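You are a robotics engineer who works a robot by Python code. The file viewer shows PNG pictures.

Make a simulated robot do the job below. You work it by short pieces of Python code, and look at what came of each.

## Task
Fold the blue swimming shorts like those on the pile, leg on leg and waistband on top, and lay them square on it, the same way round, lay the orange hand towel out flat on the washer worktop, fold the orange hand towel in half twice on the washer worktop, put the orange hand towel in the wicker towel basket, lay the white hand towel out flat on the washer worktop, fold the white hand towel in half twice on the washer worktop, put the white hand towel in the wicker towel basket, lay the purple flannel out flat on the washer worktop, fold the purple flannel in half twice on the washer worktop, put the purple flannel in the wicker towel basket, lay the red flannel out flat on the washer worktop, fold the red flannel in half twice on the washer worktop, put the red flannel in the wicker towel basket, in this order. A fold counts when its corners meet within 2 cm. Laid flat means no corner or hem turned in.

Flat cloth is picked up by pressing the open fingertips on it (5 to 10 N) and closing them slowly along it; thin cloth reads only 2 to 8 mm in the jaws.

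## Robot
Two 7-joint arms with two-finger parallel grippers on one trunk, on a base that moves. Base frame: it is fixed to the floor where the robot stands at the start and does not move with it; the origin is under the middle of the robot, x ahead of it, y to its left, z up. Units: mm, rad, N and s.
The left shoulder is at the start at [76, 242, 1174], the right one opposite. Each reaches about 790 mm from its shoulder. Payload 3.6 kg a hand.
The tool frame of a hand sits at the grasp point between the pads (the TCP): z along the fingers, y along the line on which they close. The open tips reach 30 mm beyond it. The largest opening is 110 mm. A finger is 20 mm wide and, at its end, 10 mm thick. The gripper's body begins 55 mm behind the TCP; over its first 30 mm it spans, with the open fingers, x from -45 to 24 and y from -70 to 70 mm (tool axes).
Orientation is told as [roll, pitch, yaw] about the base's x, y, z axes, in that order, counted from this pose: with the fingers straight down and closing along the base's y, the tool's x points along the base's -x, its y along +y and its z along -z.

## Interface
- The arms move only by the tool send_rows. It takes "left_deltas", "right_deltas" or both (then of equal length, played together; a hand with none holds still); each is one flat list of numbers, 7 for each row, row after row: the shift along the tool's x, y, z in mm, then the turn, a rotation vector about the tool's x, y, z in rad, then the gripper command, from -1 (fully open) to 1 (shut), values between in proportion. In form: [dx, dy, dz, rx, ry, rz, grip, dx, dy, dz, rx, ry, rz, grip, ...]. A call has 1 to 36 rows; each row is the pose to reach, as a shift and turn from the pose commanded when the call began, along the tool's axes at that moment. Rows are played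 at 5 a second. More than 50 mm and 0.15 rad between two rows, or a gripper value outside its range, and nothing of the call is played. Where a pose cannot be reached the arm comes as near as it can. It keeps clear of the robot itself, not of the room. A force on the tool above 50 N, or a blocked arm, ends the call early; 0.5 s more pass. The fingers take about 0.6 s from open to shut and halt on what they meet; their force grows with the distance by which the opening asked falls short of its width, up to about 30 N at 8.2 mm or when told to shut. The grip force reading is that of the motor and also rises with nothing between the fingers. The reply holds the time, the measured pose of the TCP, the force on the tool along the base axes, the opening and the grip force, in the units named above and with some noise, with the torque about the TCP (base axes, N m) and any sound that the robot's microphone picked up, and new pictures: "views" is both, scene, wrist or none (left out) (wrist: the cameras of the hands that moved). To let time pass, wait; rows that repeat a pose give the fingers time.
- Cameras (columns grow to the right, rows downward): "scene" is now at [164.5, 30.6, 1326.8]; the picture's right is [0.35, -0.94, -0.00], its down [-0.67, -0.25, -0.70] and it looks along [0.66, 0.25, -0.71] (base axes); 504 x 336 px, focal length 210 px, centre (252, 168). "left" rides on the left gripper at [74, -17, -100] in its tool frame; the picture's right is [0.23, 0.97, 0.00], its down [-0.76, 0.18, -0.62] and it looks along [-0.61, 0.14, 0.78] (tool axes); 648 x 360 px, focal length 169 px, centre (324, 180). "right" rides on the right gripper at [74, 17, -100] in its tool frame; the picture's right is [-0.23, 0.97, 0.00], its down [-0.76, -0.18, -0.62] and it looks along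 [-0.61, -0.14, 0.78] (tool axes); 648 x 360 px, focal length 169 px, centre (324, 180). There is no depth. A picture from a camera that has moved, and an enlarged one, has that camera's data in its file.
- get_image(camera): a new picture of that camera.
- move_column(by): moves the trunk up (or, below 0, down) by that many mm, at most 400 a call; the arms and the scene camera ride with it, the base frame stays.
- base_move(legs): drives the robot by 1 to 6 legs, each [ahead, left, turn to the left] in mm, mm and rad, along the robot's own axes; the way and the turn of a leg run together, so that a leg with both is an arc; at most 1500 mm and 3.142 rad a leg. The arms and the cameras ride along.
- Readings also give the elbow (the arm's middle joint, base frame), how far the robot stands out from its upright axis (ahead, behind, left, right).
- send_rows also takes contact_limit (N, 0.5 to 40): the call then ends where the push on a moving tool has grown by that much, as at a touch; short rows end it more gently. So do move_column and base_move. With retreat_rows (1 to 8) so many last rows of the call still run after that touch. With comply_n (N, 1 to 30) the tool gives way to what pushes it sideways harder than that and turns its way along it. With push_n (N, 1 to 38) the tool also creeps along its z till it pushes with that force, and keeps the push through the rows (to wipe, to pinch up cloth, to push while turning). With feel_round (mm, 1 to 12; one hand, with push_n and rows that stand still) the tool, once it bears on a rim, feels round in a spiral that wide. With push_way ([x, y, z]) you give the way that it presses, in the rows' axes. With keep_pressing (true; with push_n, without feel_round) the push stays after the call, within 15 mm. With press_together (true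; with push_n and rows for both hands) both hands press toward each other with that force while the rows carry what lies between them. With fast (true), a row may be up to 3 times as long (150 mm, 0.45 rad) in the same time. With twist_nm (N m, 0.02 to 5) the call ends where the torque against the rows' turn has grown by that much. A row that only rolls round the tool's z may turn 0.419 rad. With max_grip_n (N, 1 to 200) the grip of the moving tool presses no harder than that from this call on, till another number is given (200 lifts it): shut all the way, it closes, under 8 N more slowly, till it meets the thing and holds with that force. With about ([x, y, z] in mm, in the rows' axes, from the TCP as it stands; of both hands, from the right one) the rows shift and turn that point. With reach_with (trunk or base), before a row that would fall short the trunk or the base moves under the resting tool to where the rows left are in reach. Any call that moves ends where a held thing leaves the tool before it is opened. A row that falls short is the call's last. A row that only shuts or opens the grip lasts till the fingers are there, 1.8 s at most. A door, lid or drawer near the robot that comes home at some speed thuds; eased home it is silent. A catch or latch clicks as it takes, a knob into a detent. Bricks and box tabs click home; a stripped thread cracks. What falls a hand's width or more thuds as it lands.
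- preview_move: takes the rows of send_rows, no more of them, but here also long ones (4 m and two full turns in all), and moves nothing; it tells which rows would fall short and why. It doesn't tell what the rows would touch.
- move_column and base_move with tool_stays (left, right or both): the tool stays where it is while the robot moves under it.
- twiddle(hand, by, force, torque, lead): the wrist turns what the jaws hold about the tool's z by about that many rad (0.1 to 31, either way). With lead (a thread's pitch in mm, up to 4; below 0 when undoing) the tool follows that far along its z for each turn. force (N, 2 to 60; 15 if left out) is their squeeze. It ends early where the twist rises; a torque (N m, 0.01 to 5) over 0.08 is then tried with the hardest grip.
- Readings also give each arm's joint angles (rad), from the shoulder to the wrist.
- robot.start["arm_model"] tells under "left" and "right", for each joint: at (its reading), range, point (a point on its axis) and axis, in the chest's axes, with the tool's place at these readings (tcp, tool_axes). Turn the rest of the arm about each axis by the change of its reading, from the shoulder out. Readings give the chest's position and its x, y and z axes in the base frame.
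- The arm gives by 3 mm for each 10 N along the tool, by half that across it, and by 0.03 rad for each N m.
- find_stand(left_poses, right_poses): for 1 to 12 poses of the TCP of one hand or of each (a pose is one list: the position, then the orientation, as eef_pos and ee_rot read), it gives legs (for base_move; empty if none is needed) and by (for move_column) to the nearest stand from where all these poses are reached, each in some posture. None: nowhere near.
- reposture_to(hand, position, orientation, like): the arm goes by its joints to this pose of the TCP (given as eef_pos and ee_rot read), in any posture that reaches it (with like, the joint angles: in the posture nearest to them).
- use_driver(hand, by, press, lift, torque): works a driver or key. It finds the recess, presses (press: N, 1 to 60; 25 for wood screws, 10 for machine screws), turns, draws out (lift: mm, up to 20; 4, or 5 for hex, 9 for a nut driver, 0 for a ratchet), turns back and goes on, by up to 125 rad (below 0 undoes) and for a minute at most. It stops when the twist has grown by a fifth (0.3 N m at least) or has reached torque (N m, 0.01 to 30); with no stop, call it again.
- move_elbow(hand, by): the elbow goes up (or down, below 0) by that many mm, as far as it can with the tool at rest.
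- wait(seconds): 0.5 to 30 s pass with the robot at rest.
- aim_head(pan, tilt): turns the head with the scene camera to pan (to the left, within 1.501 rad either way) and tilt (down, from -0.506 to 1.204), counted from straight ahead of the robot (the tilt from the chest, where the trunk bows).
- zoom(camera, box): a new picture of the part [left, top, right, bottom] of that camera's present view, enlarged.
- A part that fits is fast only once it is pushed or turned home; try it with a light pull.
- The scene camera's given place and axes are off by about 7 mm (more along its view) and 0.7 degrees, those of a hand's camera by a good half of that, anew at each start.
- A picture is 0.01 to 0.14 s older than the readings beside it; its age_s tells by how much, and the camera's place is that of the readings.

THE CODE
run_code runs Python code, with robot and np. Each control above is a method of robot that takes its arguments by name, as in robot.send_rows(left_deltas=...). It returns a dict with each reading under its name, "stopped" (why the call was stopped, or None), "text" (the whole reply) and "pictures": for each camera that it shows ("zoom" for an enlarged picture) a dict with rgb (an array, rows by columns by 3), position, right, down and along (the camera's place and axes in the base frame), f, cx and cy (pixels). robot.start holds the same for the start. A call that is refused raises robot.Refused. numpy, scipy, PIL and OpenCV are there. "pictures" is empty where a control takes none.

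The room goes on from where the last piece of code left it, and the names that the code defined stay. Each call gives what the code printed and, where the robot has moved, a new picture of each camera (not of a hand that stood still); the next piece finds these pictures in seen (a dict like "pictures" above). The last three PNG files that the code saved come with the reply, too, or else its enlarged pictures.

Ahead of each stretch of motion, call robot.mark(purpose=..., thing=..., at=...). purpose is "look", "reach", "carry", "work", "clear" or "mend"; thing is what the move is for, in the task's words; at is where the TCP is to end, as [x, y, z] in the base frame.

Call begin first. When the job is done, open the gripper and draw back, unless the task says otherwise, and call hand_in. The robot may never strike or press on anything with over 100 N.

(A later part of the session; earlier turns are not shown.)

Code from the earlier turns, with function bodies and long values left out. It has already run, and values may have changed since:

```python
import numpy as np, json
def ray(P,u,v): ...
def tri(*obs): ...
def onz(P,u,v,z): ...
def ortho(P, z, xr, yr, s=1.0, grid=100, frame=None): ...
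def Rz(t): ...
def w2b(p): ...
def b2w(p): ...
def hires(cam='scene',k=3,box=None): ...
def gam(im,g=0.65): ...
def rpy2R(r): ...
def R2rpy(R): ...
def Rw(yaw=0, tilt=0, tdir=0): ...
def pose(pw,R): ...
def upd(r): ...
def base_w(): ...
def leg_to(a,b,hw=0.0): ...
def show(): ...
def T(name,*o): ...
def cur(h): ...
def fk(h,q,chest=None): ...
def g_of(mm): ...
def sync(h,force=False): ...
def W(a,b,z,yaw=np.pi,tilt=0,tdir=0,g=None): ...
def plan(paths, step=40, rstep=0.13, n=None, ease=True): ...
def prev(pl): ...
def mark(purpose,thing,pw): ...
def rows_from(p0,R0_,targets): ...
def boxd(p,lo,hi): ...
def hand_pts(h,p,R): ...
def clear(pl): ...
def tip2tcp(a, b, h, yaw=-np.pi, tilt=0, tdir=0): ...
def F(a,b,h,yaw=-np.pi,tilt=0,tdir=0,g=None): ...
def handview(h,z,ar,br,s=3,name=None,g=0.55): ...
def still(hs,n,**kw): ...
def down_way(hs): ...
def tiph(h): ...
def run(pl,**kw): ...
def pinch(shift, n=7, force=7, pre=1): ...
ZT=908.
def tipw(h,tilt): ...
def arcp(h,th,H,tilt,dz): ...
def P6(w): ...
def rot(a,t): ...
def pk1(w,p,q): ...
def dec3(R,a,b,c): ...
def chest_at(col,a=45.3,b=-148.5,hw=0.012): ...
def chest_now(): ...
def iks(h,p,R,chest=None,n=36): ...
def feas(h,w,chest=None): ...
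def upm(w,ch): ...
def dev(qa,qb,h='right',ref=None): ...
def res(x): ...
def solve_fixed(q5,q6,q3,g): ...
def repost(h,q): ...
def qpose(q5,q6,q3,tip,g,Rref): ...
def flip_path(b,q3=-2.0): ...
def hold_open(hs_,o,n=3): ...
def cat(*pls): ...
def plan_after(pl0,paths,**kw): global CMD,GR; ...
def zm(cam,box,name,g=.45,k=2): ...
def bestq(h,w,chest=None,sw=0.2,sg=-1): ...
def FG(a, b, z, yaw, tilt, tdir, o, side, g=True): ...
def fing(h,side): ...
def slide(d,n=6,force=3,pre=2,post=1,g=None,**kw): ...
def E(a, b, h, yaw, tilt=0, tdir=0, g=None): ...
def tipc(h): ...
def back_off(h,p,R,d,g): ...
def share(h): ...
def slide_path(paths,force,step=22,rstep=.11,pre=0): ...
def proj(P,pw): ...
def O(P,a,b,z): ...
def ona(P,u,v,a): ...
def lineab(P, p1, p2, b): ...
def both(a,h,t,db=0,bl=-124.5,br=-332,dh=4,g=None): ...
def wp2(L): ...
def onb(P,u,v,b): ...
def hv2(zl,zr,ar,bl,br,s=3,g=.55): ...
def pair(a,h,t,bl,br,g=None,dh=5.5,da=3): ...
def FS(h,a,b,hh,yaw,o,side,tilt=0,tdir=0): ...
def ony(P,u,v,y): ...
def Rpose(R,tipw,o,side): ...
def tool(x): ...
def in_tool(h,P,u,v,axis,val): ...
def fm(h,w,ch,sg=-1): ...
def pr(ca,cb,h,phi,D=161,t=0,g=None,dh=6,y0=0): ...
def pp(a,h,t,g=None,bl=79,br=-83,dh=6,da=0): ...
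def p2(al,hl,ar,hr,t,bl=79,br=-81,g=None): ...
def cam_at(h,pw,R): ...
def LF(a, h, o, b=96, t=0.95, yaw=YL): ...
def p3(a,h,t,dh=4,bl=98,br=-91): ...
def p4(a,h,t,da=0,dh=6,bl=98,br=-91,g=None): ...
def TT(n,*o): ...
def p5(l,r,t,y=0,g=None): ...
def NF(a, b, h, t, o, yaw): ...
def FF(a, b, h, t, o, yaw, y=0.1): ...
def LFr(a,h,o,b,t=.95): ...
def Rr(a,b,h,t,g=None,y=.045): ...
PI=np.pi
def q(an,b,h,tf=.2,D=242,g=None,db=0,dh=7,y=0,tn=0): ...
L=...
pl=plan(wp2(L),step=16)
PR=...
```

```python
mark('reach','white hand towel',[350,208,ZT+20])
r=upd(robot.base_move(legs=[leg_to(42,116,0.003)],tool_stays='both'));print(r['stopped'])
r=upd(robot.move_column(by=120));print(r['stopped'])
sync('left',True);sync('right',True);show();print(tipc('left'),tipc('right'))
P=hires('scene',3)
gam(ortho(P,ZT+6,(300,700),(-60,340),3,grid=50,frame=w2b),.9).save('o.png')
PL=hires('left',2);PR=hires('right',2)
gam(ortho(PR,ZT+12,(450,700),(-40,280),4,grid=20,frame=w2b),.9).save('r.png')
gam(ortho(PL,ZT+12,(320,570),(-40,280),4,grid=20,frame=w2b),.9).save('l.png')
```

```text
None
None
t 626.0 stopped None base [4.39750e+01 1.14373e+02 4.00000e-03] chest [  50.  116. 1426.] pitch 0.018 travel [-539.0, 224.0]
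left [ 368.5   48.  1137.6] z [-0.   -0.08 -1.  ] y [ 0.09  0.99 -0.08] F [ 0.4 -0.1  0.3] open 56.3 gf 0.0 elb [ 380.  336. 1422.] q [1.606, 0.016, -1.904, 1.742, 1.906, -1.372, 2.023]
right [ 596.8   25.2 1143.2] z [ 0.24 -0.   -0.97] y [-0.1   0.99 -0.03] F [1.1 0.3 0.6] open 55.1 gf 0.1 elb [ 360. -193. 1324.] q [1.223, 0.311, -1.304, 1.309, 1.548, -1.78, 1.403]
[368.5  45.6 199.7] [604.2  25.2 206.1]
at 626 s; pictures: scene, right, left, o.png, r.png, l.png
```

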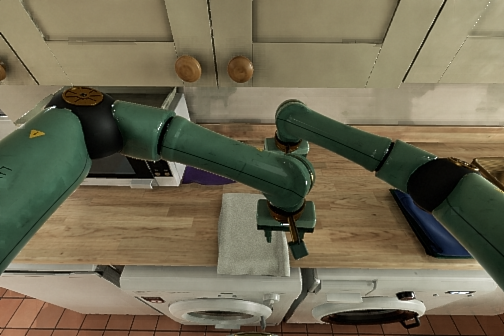

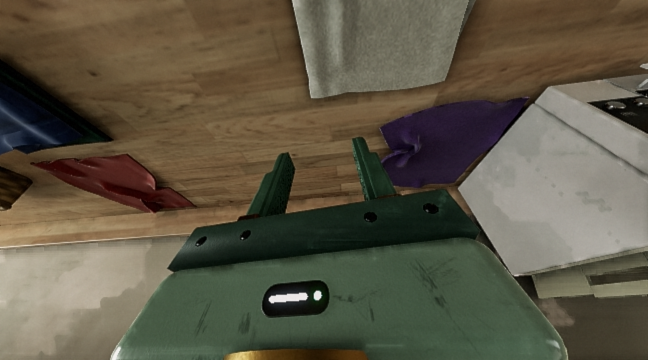

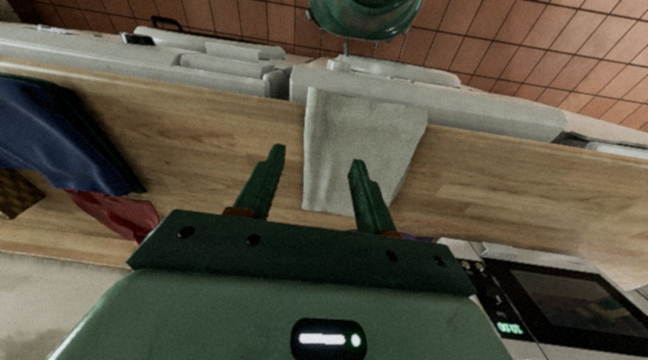

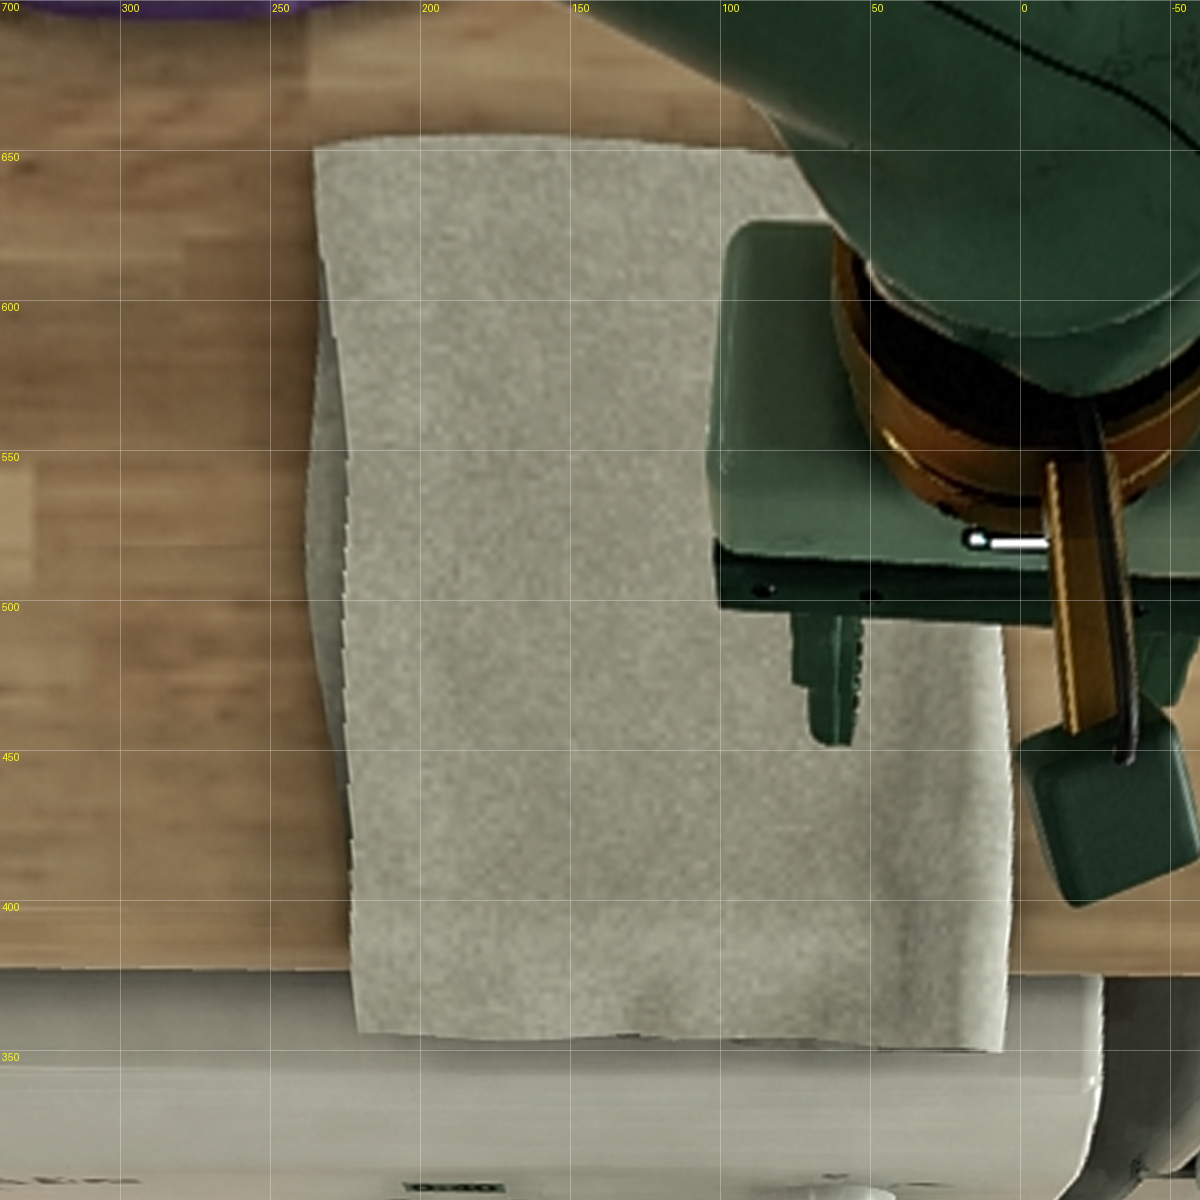

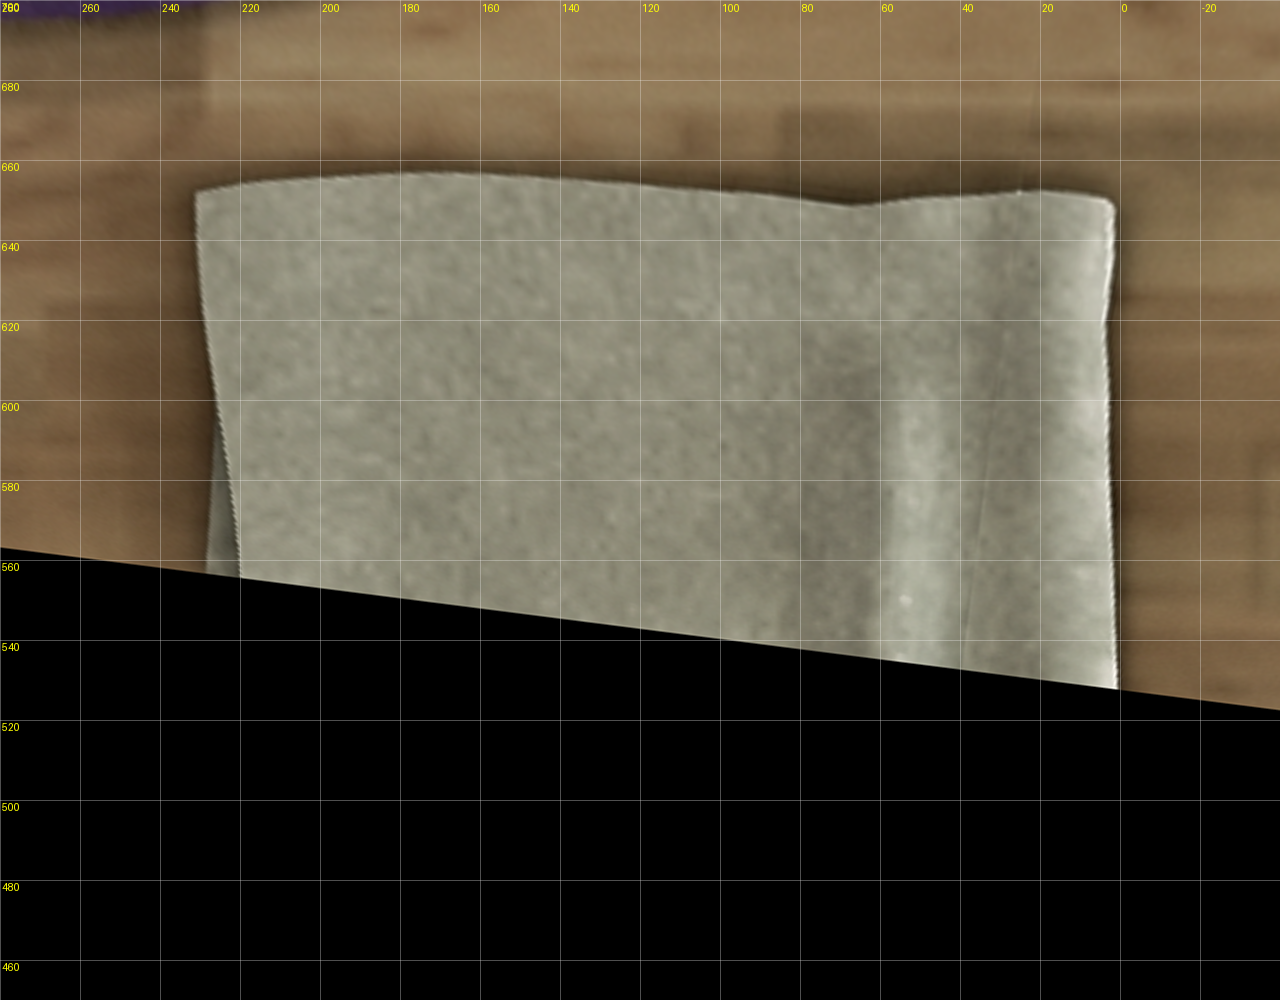

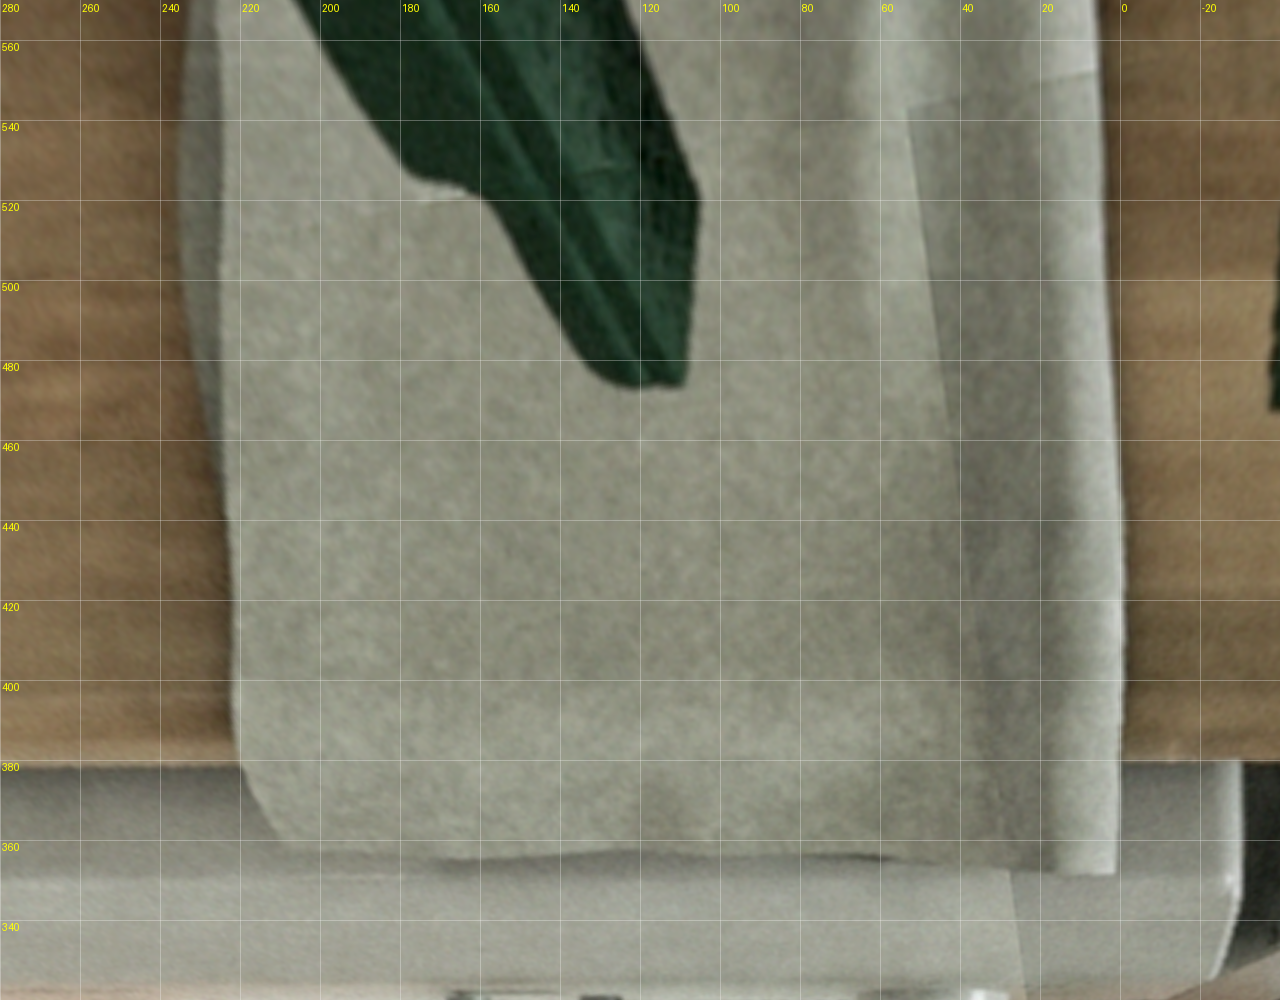

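```python
bl,br=205,24
pathL=[E(352,150,150,-.7,.25,0,70),E(345,200,65,-1.35,.65,0,84),LF(322,-40,90,bl)]
pathR=[E(490,5,160,-2*PI+.7,.4,0,70),E(375,15,75,-2*PI+1.35,.72,0,84),LFr(322,-34,90,br)]
pl=plan({'left':pathL,'right':pathR},step=36)
prev(pl);clear(pl)
for h in pl: print(h,[(b2w(p+30*R[:,2])-[0,0,ZT]).round().tolist() for p,R,g in pl[h]])
```

```text
16 rows: every row is in reach
clearances {'hands': 41}
left [[366.0, 60.0, 195.0], [363.0, 83.0, 187.0], [359.0, 104.0, 179.0], [357.0, 123.0, 169.0], [354.0, 139.0, 159.0], [352.0, 152.0, 148.0], [350.0, 163.0, 137.0], [348.0, 174.0, 125.0], [347.0, 183.0, 112.0], [346.0, 191.0, 98.0], [345.0, 197.0, 82.0], [345.0, 200.0, 65.0], [346.0, 203.0, 46.0], [347.0, 204.0, 23.0], [348.0, 205.0, 6.0], [348.0, 205.0, -3.0]]
right [[591.0, 21.0, 202.0], [570.0, 16.0, 195.0], [548.0, 11.0, 187.0], [527.0, 8.0, 178.0], [507.0, 5.0, 169.0], [487.0, 5.0, 158.0], [467.0, 5.0, 148.0], [446.0, 5.0, 136.0], [426.0, 7.0, 123.0], [406.0, 8.0, 108.0], [389.0, 11.0, 93.0], [375.0, 15.0, 75.0], [365.0, 18.0, 55.0], [356.0, 21.0, 31.0], [350.0, 23.0, 12.0], [348.0, 24.0, 3.0]]
at 626 s; pictures: scene
```

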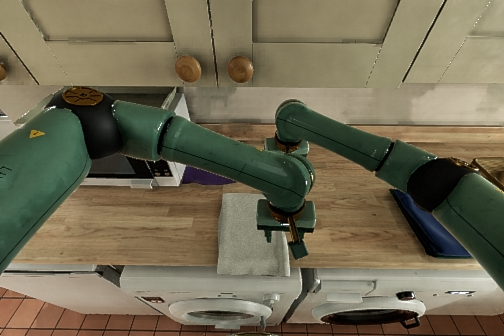

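```python
mark('reach','white hand towel',[324,bl,ZT+14])
run(pl);show();print(tipc('left'),tipc('right'))
P=hires('scene',3)
gam(ortho(P,ZT+6,(300,700),(-60,340),3,grid=50,frame=w2b),.9).save('o.png')
ZL=zm('left',[216,80,432,200],'l.png',.8,2);ZR=zm('right',[216,80,432,200],'r.png',.8,2)
```

```text
t 630.2 stopped None base [4.39750e+01 1.14373e+02 4.00000e-03] chest [  49.  116. 1426.] pitch 0.018 travel [-539.0, 224.0]
left [323.5 205.  922.9] z [ 0.81  0.   -0.58] y [0.58 0.   0.81] F [ 0.5 -0.2  0. ] open 88.3 gf 0.0 elb [ 287.  403. 1207.] q [0.874, 0.208, -2.386, 1.737, 0.461, -2.037, 1.475]
right [323.6  25.2 929.1] z [ 0.81  0.   -0.58] y [-0.58 -0.   -0.81] F [ 0.6 -0.1  0.4] open 89.1 gf 0.0 elb [ 249. -214. 1183.] q [0.703, 0.367, -2.128, 1.772, 0.222, -1.953, 1.196]
[347.9 205.   -2.5] [348.   25.2   3.7]
at 630 s; pictures: scene, right, left, o.png, l.png, r.png
```

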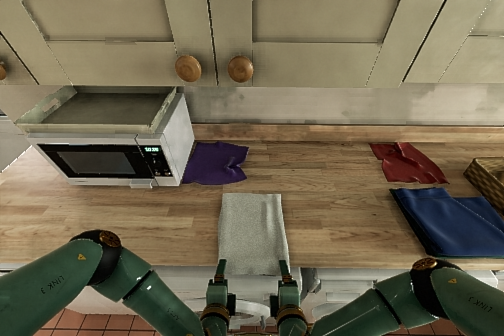

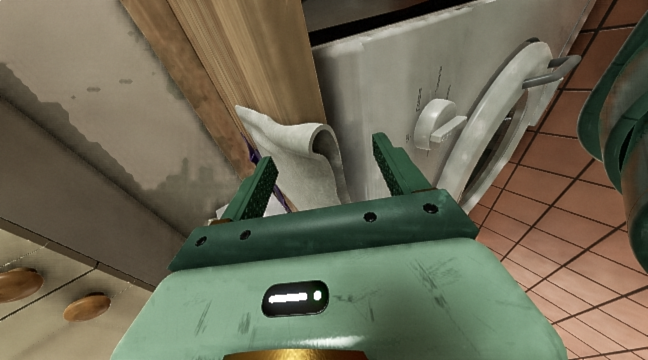

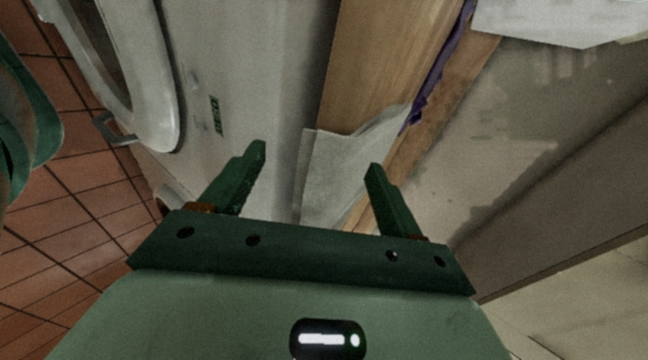

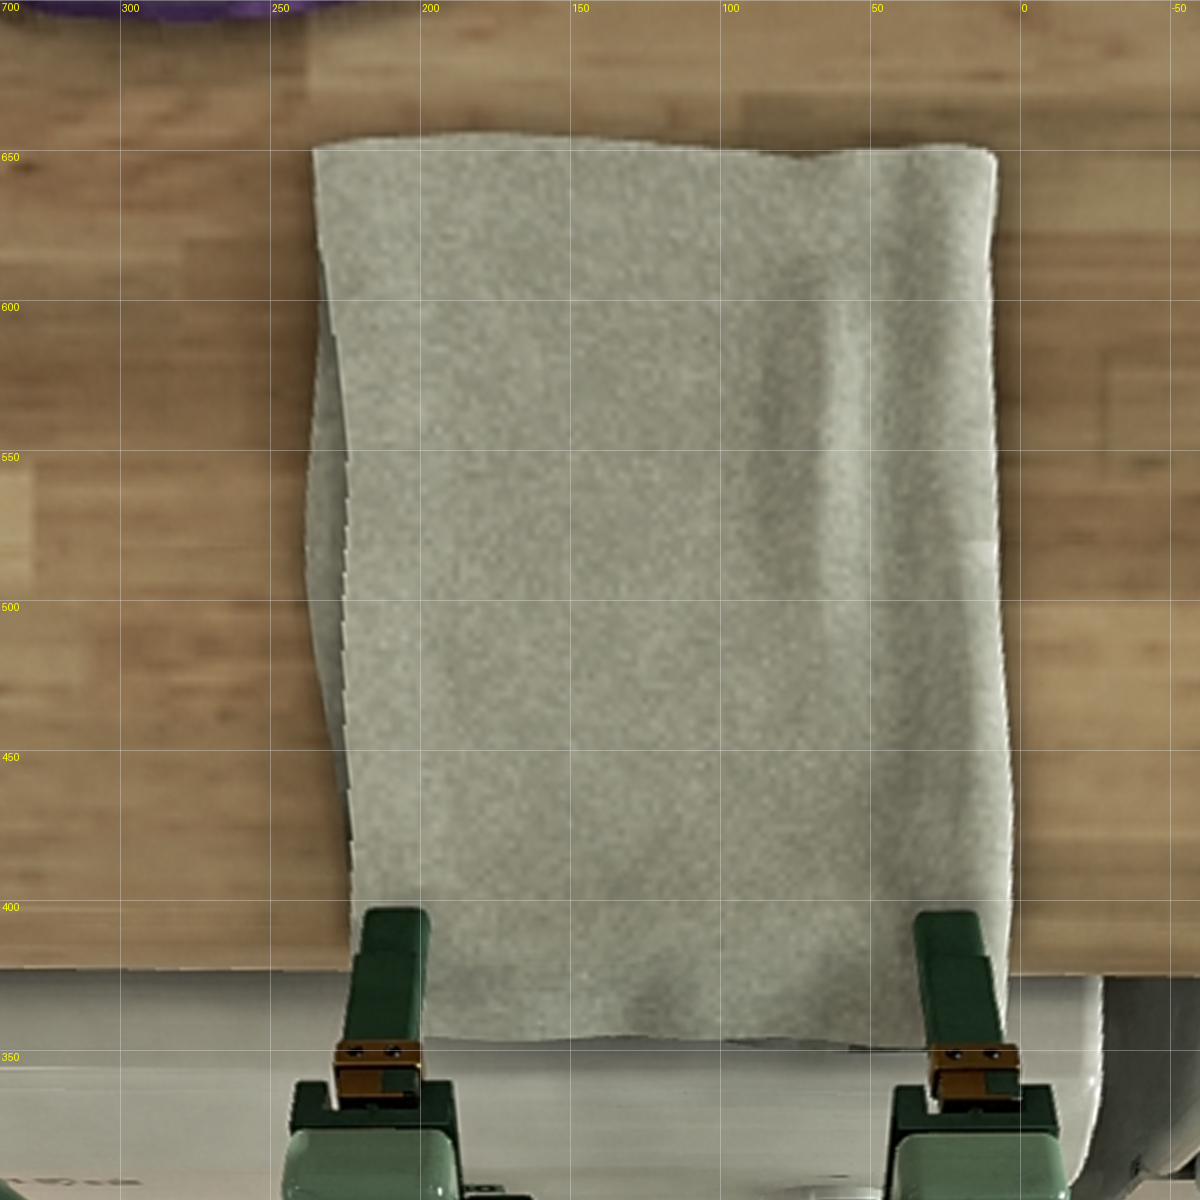

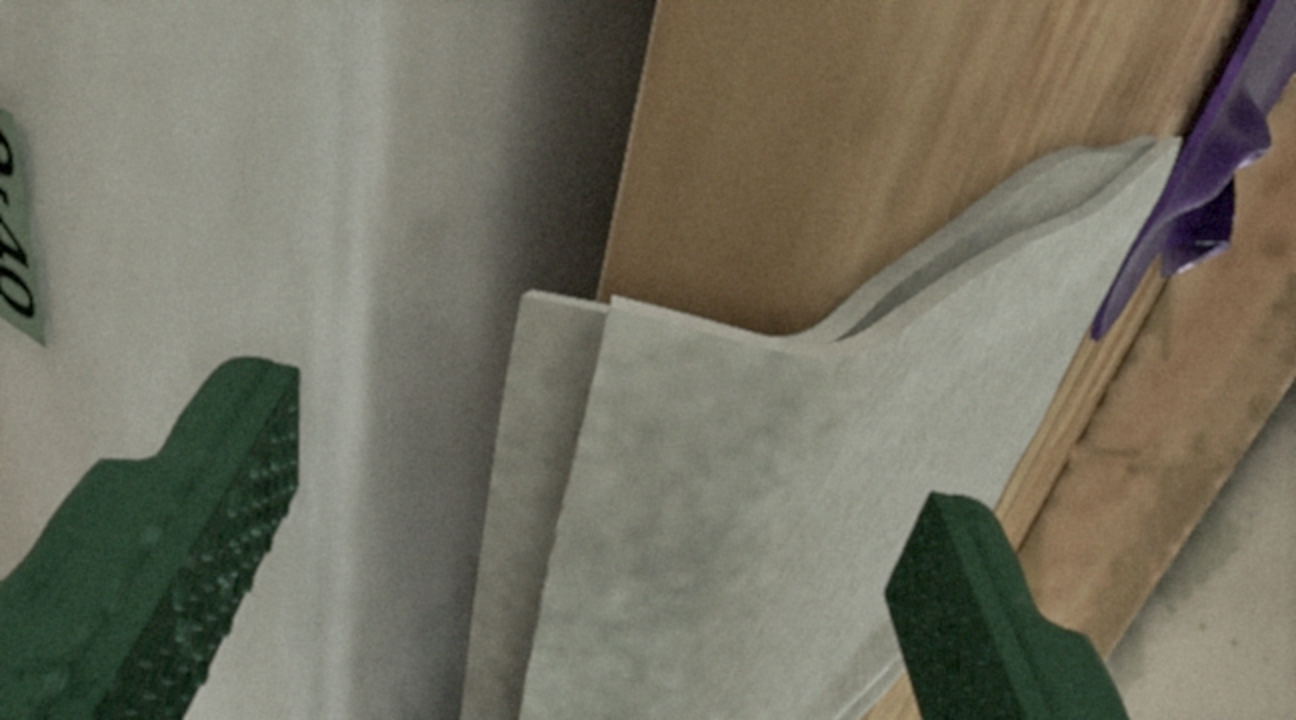

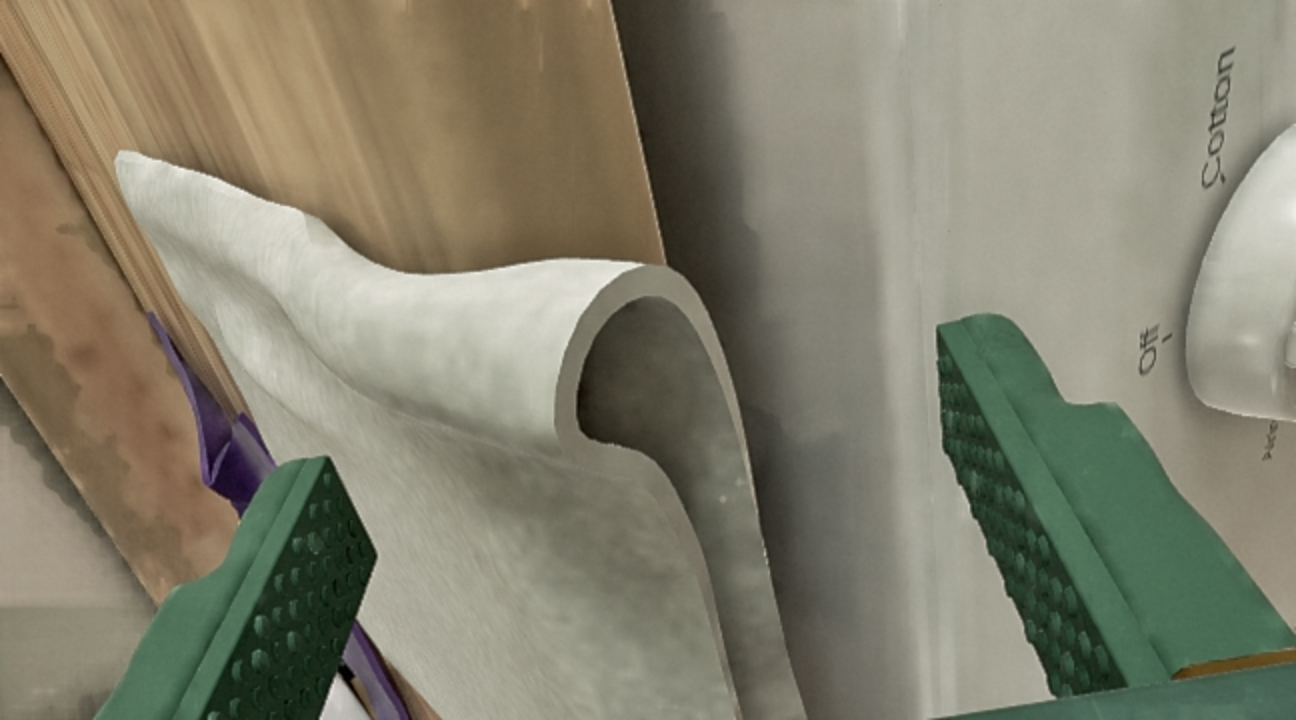

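```python
f=lambda x:(x-[0,0,ZT]).round(1)
for b in (218,222,226):
    print(b,'B',f(onb(ZL,525,292,b)),'T',f(onb(ZL,612,298,b)),'lowtip',f(onb(ZL,298,368,213)))
u,v=proj(P,[356.5,221,ZT+6]);TT('Tcorner',(ZL,612,298),(P,u,v))
print('table edge low',f(ona(ZL,600,290,381.3)))
for b in (20,25,30):
    print(b,'B',f(onb(ZR,742,430,b)),f(onb(ZR,760,520,b)),'T',f(onb(ZR,556,420,b)))
u,v=proj(P,[349.5,7,ZT+6]);TT('tube end',(ZR,645,263),(P,u,v))
print('lowtip',f(onb(ZR,938,325,17)), fing('right',1)-[0,0,ZT],fing('left',-1)-[0,0,ZT])
```

```text
218 B [347.4 218.  -29.1] T [358.9 218.  -21.5] lowtip [310.8 213.  -34.2]
222 B [339.8 222.  -23.3] T [350.5 222.  -16.2] lowtip [310.8 213.  -34.2]
226 B [332.1 226.  -17.5] T [342.1 226.  -10.9] lowtip [310.8 213.  -34.2]
Tcorner [361.8 221.4 -20.4] [4.6 4.6]
table edge low [381.3 207.7 -38.5]
20 B [334.4  20.   -3.5] [316.2  20.    8.8] T [361.7  20.   10.5]
25 B [341.7  25.   -8.5] [322.2  25.    4.7] T [371.   25.    6.5]
30 B [349.   30.  -13.5] [328.2  30.    0.6] T [380.3  30.    2.6]
tube end [354.8   3.2  -7.9] [1.8 1.8]
lowtip [327.7  17.  -34.6] [322.1  25.2 -32.6] [322.3 205.  -38.5]
at 630 s; pictures: none, as the robot has not moved
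```

```python
bl,br=203,24
pl=plan({'left':[LF(340,-52,98,bl),LF(377,-51,100,bl)],'right':[LFr(340,-41,94,br),LFr(376,-39,94,br)]},step=18)
mark('reach','white hand towel',[345,bl,ZT+27])
if prev(pl):
    clear(pl);run(pl);show()
    ZL=zm('left',[216,80,432,200],'l.png',.8,2);ZR=zm('right',[216,80,432,200],'r.png',.8,2)
```

```text
5 rows: every row is in reach
clearances {'hands': 65}
t 631.7 stopped None base [4.39750e+01 1.14373e+02 4.00000e-03] chest [  49.  116. 1426.] pitch 0.017 travel [-539.0, 224.0]
left [381.4 203.1 916.2] z [ 0.81 -0.   -0.58] y [ 0.58 -0.    0.81] F [ 0.4 -0.2 -0.1] open 98.3 gf 0.1 elb [ 286.  419. 1210.] q [0.866, 0.267, -2.232, 1.618, 0.298, -1.768, 1.225]
right [378.7  25.4 925.7] z [ 0.81  0.   -0.58] y [-0.58 -0.   -0.81] F [0.4 0.2 0.6] open 94.0 gf 0.0 elb [ 276. -205. 1204.] q [0.815, 0.34, -2.138, 1.677, 0.243, -1.778, 1.145]
at 632 s; pictures: scene, right, left, l.png, r.png
```

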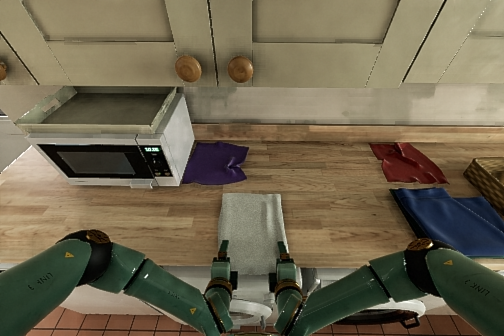

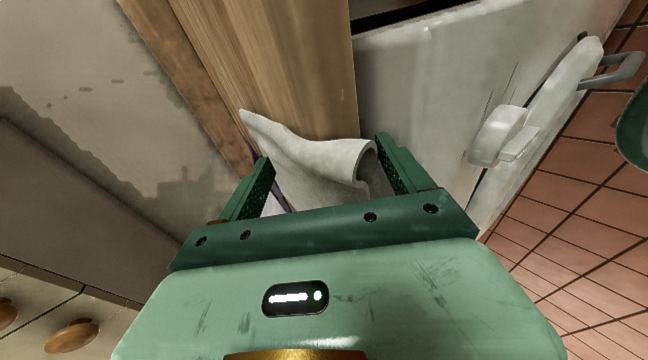

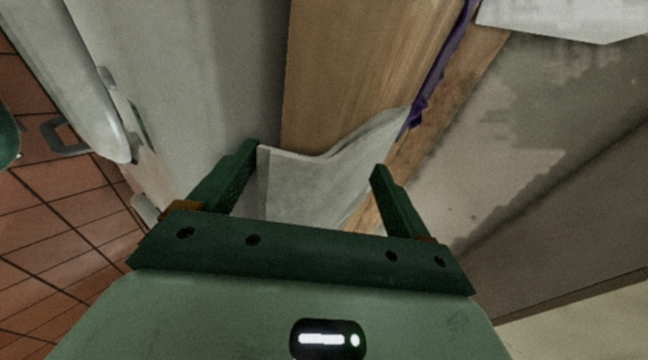

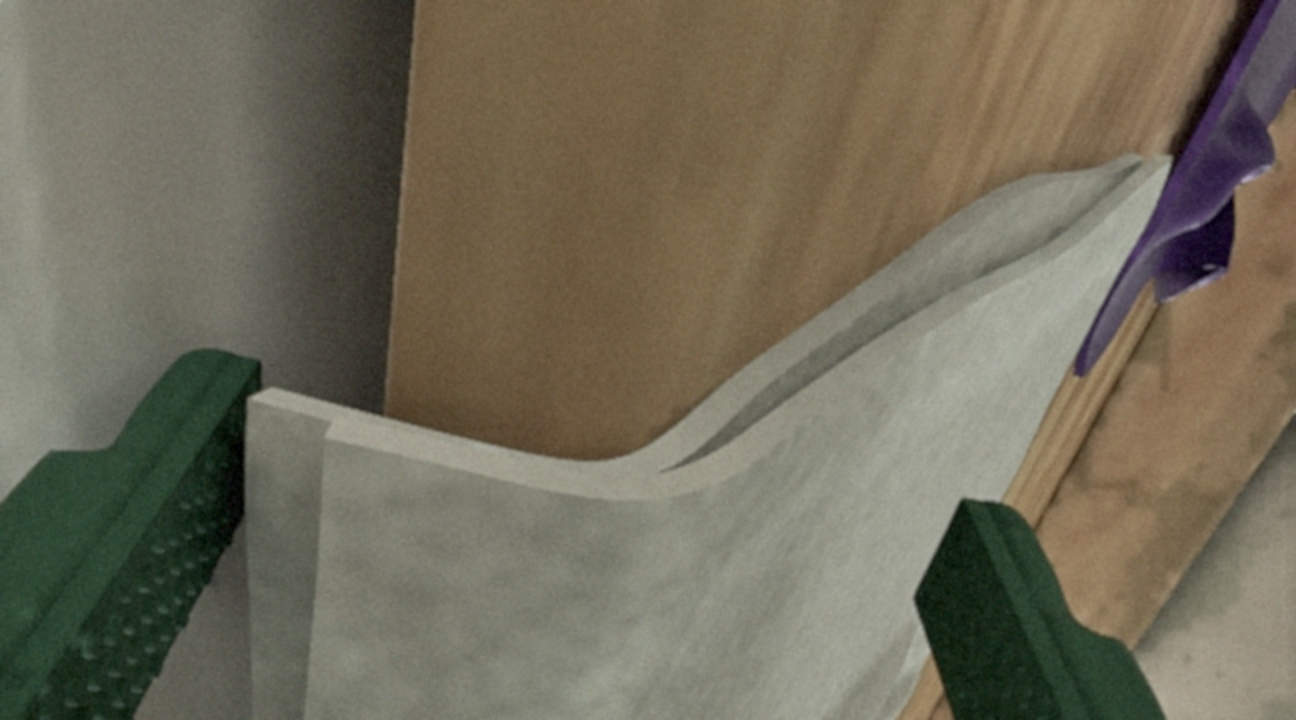

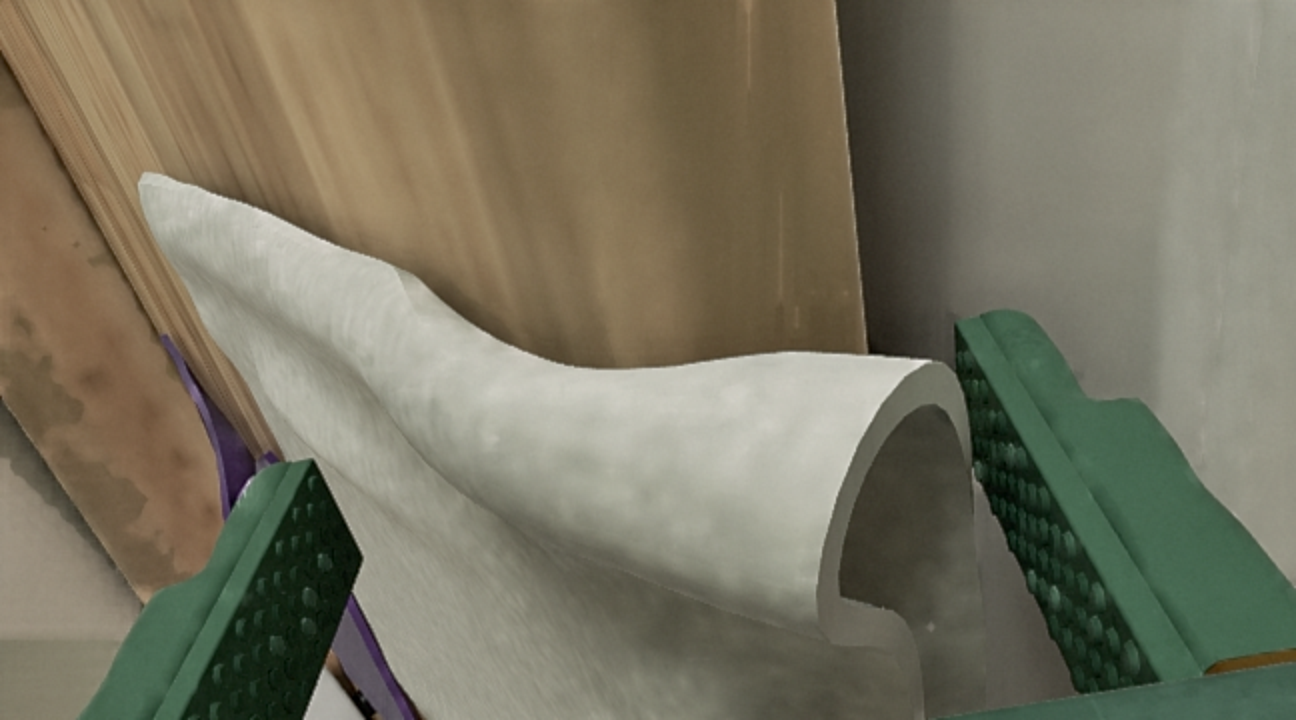

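```python
Z0=dict(ZL);Z0['position']=np.array(ZL['position'])+w2b(np.array([323.5,205,922.9])-np.array([381.4,203.1,916.2]))
TT('B',(Z0,522,295),(ZL,248,400));TT('T',(Z0,610,305),(ZL,327,438))
TT('farB',(Z0,1150,140),(ZL,1140,158));TT('farT',(Z0,1181,138),(ZL,1171,157))
print('tip',in_tool('left',ZL,260,363,2,30), fing('left',-1)-[0,0,ZT])
Z1=dict(ZR);Z1['position']=np.array(ZR['position'])+w2b(np.array([323.6,25.2,929.1])-np.array([378.7,25.4,925.7]))
TT('tube',(Z1,645,263),(ZR,935,361));TT('kink',(Z1,580,440),(ZR,840,596))
print('tip',in_tool('right',ZR,956,321,2,30), fing('right',1)-[0,0,ZT])
```

```text
B [359.8 210.7 -39.1] [0.3 0.3]
T [352.  219.9 -17.1] [0.5 0.5]
farB [665.9 222.6  -6. ] [0.9 0.9]
farT [619.8 232.    8.8] [0.4 0.4]
tip (array([  1.3, -55.4,  30. ]), array([373.6, 204.4, -54.3])) [377.3 203.1 -49.2]
tube [354.    0.5  -6.6] [0.3 0.3]
kink [352.3  18.8  11.2] [0.8 0.8]
tip (array([11.3, 44.2, 30. ]), array([377.4,  14.1, -35.7])) [375.8  25.3 -38. ]
at 632 s; pictures: none, as the robot has not moved
```

```python
pl=plan({'left':[LF(371,-36,84,bl),LF(365,-21,62,bl),LF(362,-7,40,bl),LF(364,5,18,bl),LF(365,8,5,bl)],
         'right':[LFr(371,-26,82,br),LFr(366,-13,64,br),LFr(364,0,44,br),LFr(366,11.5,20,br),LFr(367,14.5,5,br)]},step=9)
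for h in pl: pl[h]=pl[h]+[(pl[h][-1][0],pl[h][-1][1],1.0)]
mark('reach','white hand towel',[343,bl,ZT+27])
if prev(pl):
    clear(pl);run(pl);show()
    ZL=zm('left',[270,110,378,170],'l.png',.8,2);ZR=zm('right',[270,110,378,170],'r.png',.8,2)
    P=hires('scene',3)
    gam(ortho(P,ZT+6,(300,700),(-60,340),3,grid=50,frame=w2b),.9).save('o.png')
```

```text
8 rows: every row is in reach
clearances {'hands': 65}
t 638.6 stopped None base [4.39750e+01 1.14373e+02 4.00000e-03] chest [  49.  116. 1425.] pitch 0.018 travel [-539.0, 224.0]
left [341.9 203.1 936.4] z [ 0.81 -0.   -0.58] y [ 0.58 -0.    0.81] F [ 0.9 -0.5  0.5] open 7.5 gf 14.0 elb [ 266.  439. 1196.] q [0.785, 0.337, -2.164, 1.772, 0.283, -1.932, 1.21]
right [343.6  24.8 942.7] z [ 0.81  0.   -0.58] y [-0.58 -0.   -0.81] F [0.7 0.4 0.4] open 5.7 gf 20.9 elb [ 263. -218. 1195.] q [0.763, 0.38, -2.119, 1.806, 0.255, -1.93, 1.168]
at 639 s; pictures: scene, right, left, l.png, r.png, o.png
```

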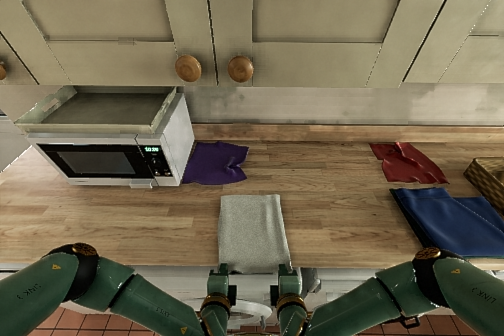

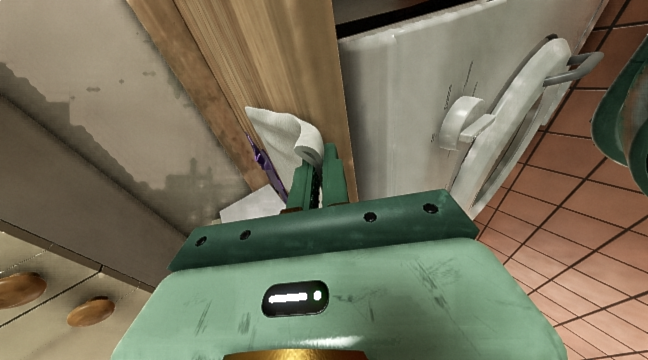

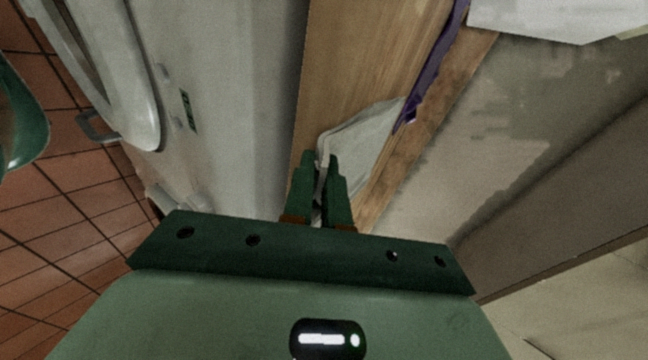

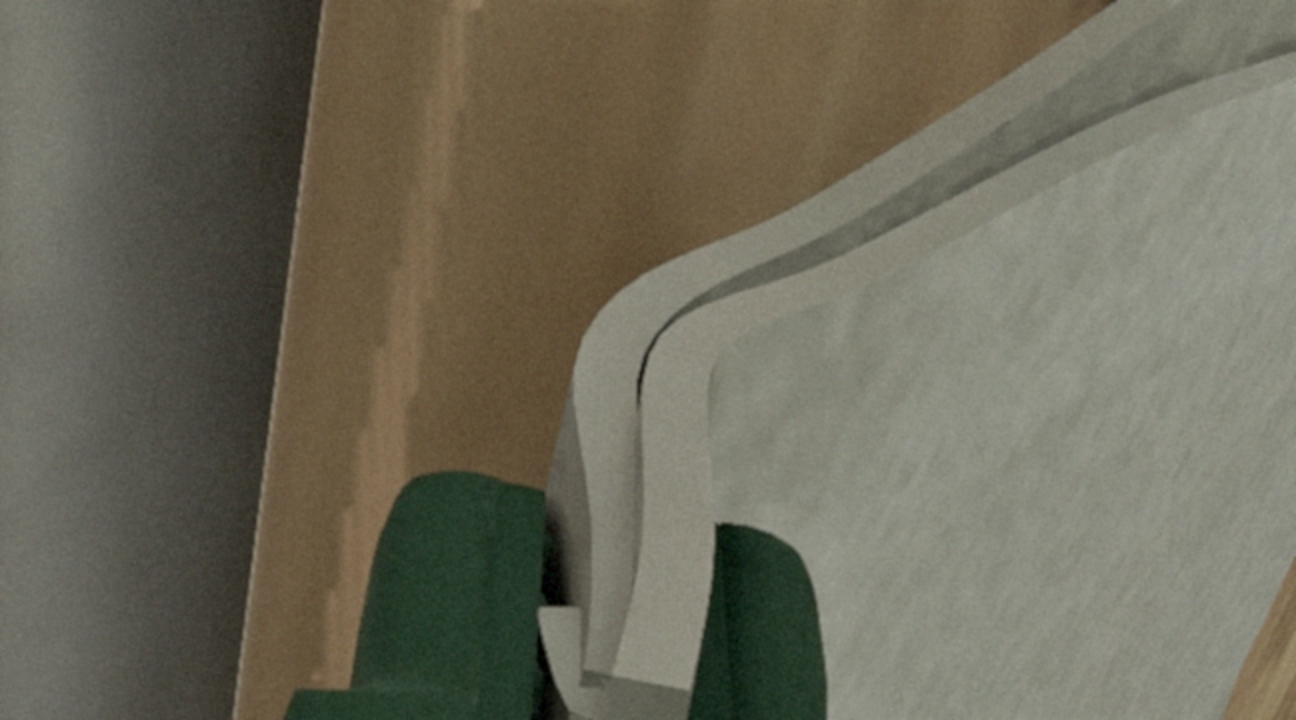

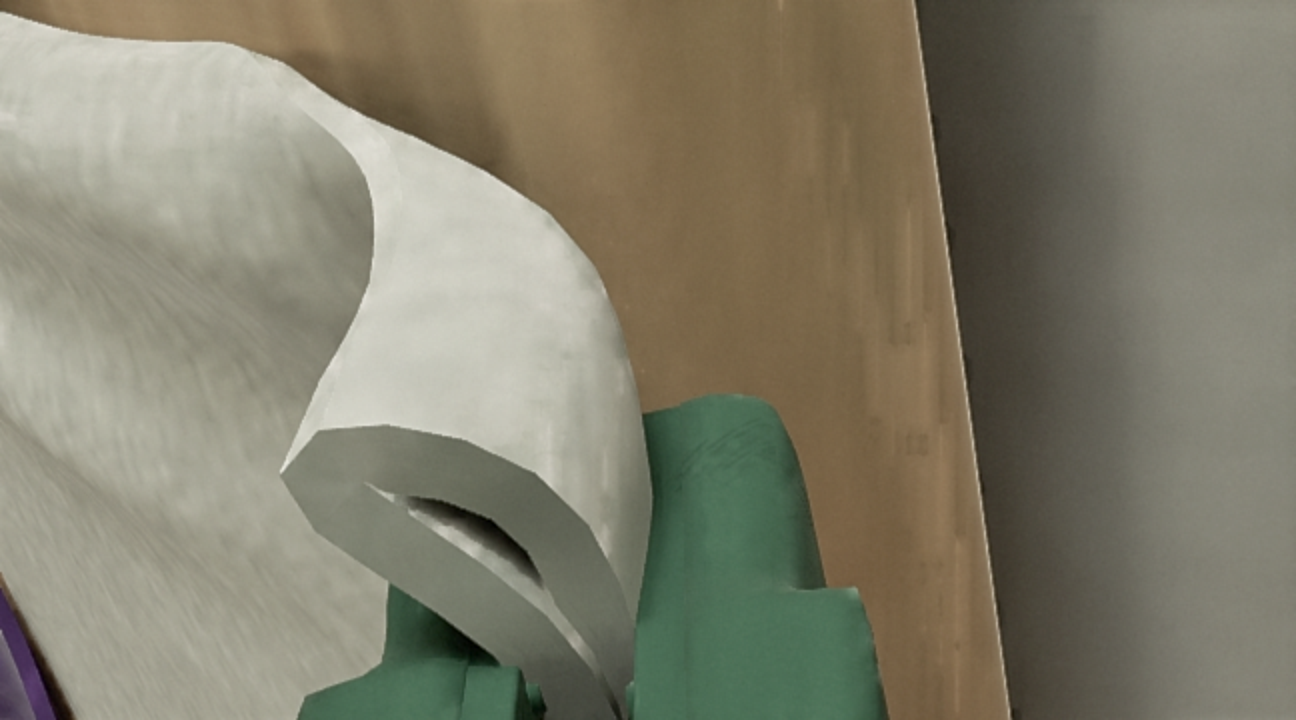

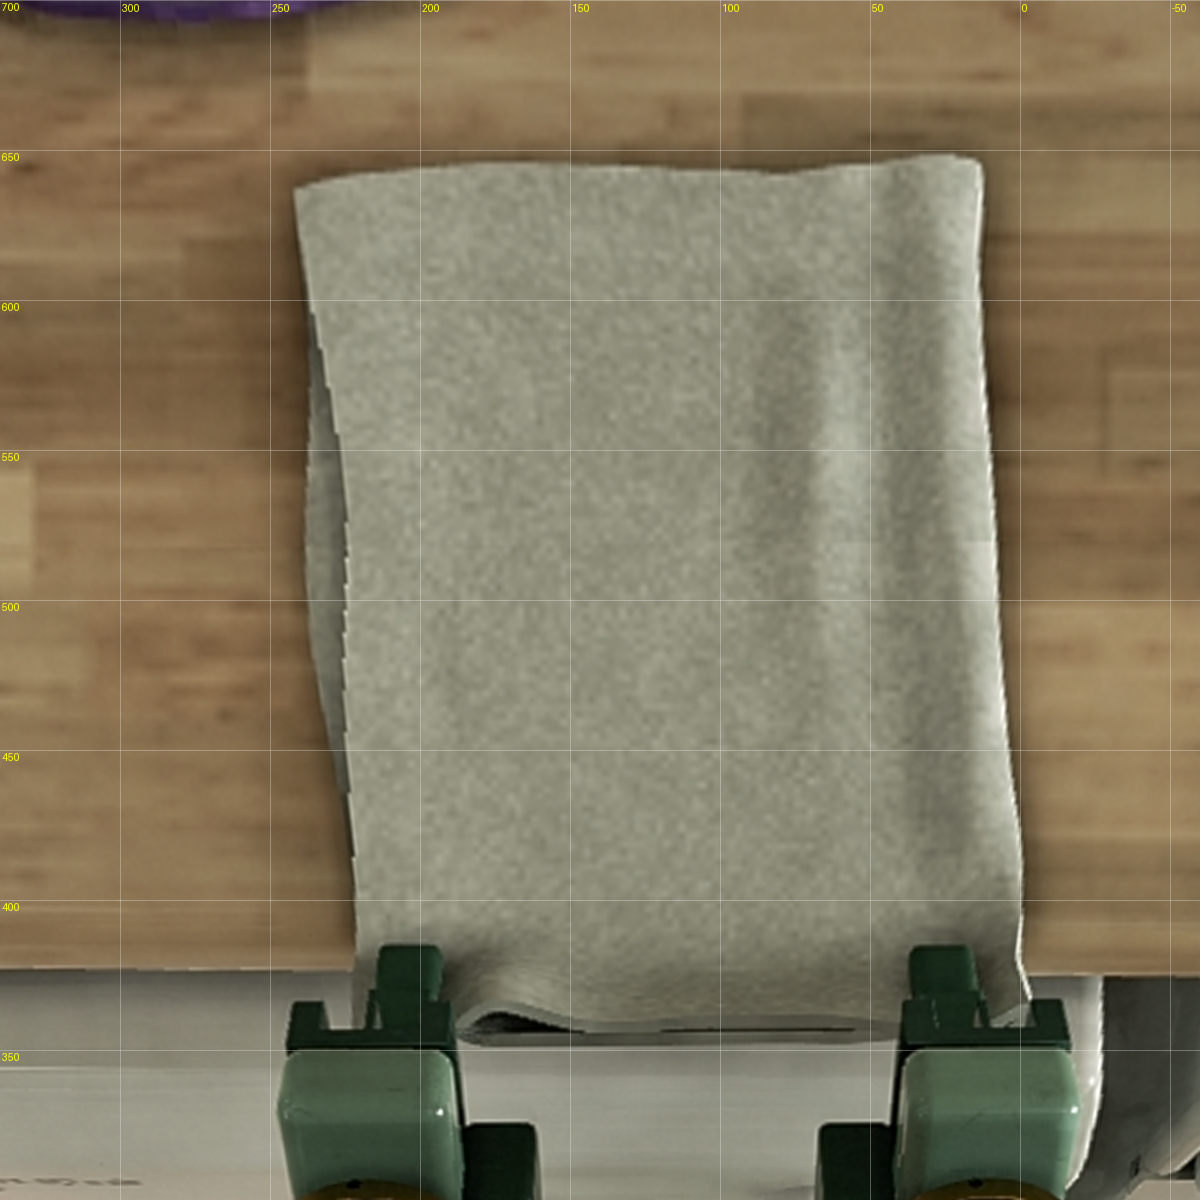

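```python
ZL=zm('left',[266,145,374,215],'l.png',.6,2);ZR=zm('right',[266,135,374,205],'r.png',.7,2);ZS=zm('scene',[200,255,260,295],'s.png',.8,2.5)
print(ZL['rgb'].shape)
```

```text
(360, 648, 3)
at 639 s; pictures: l.png, r.png, s.png
```

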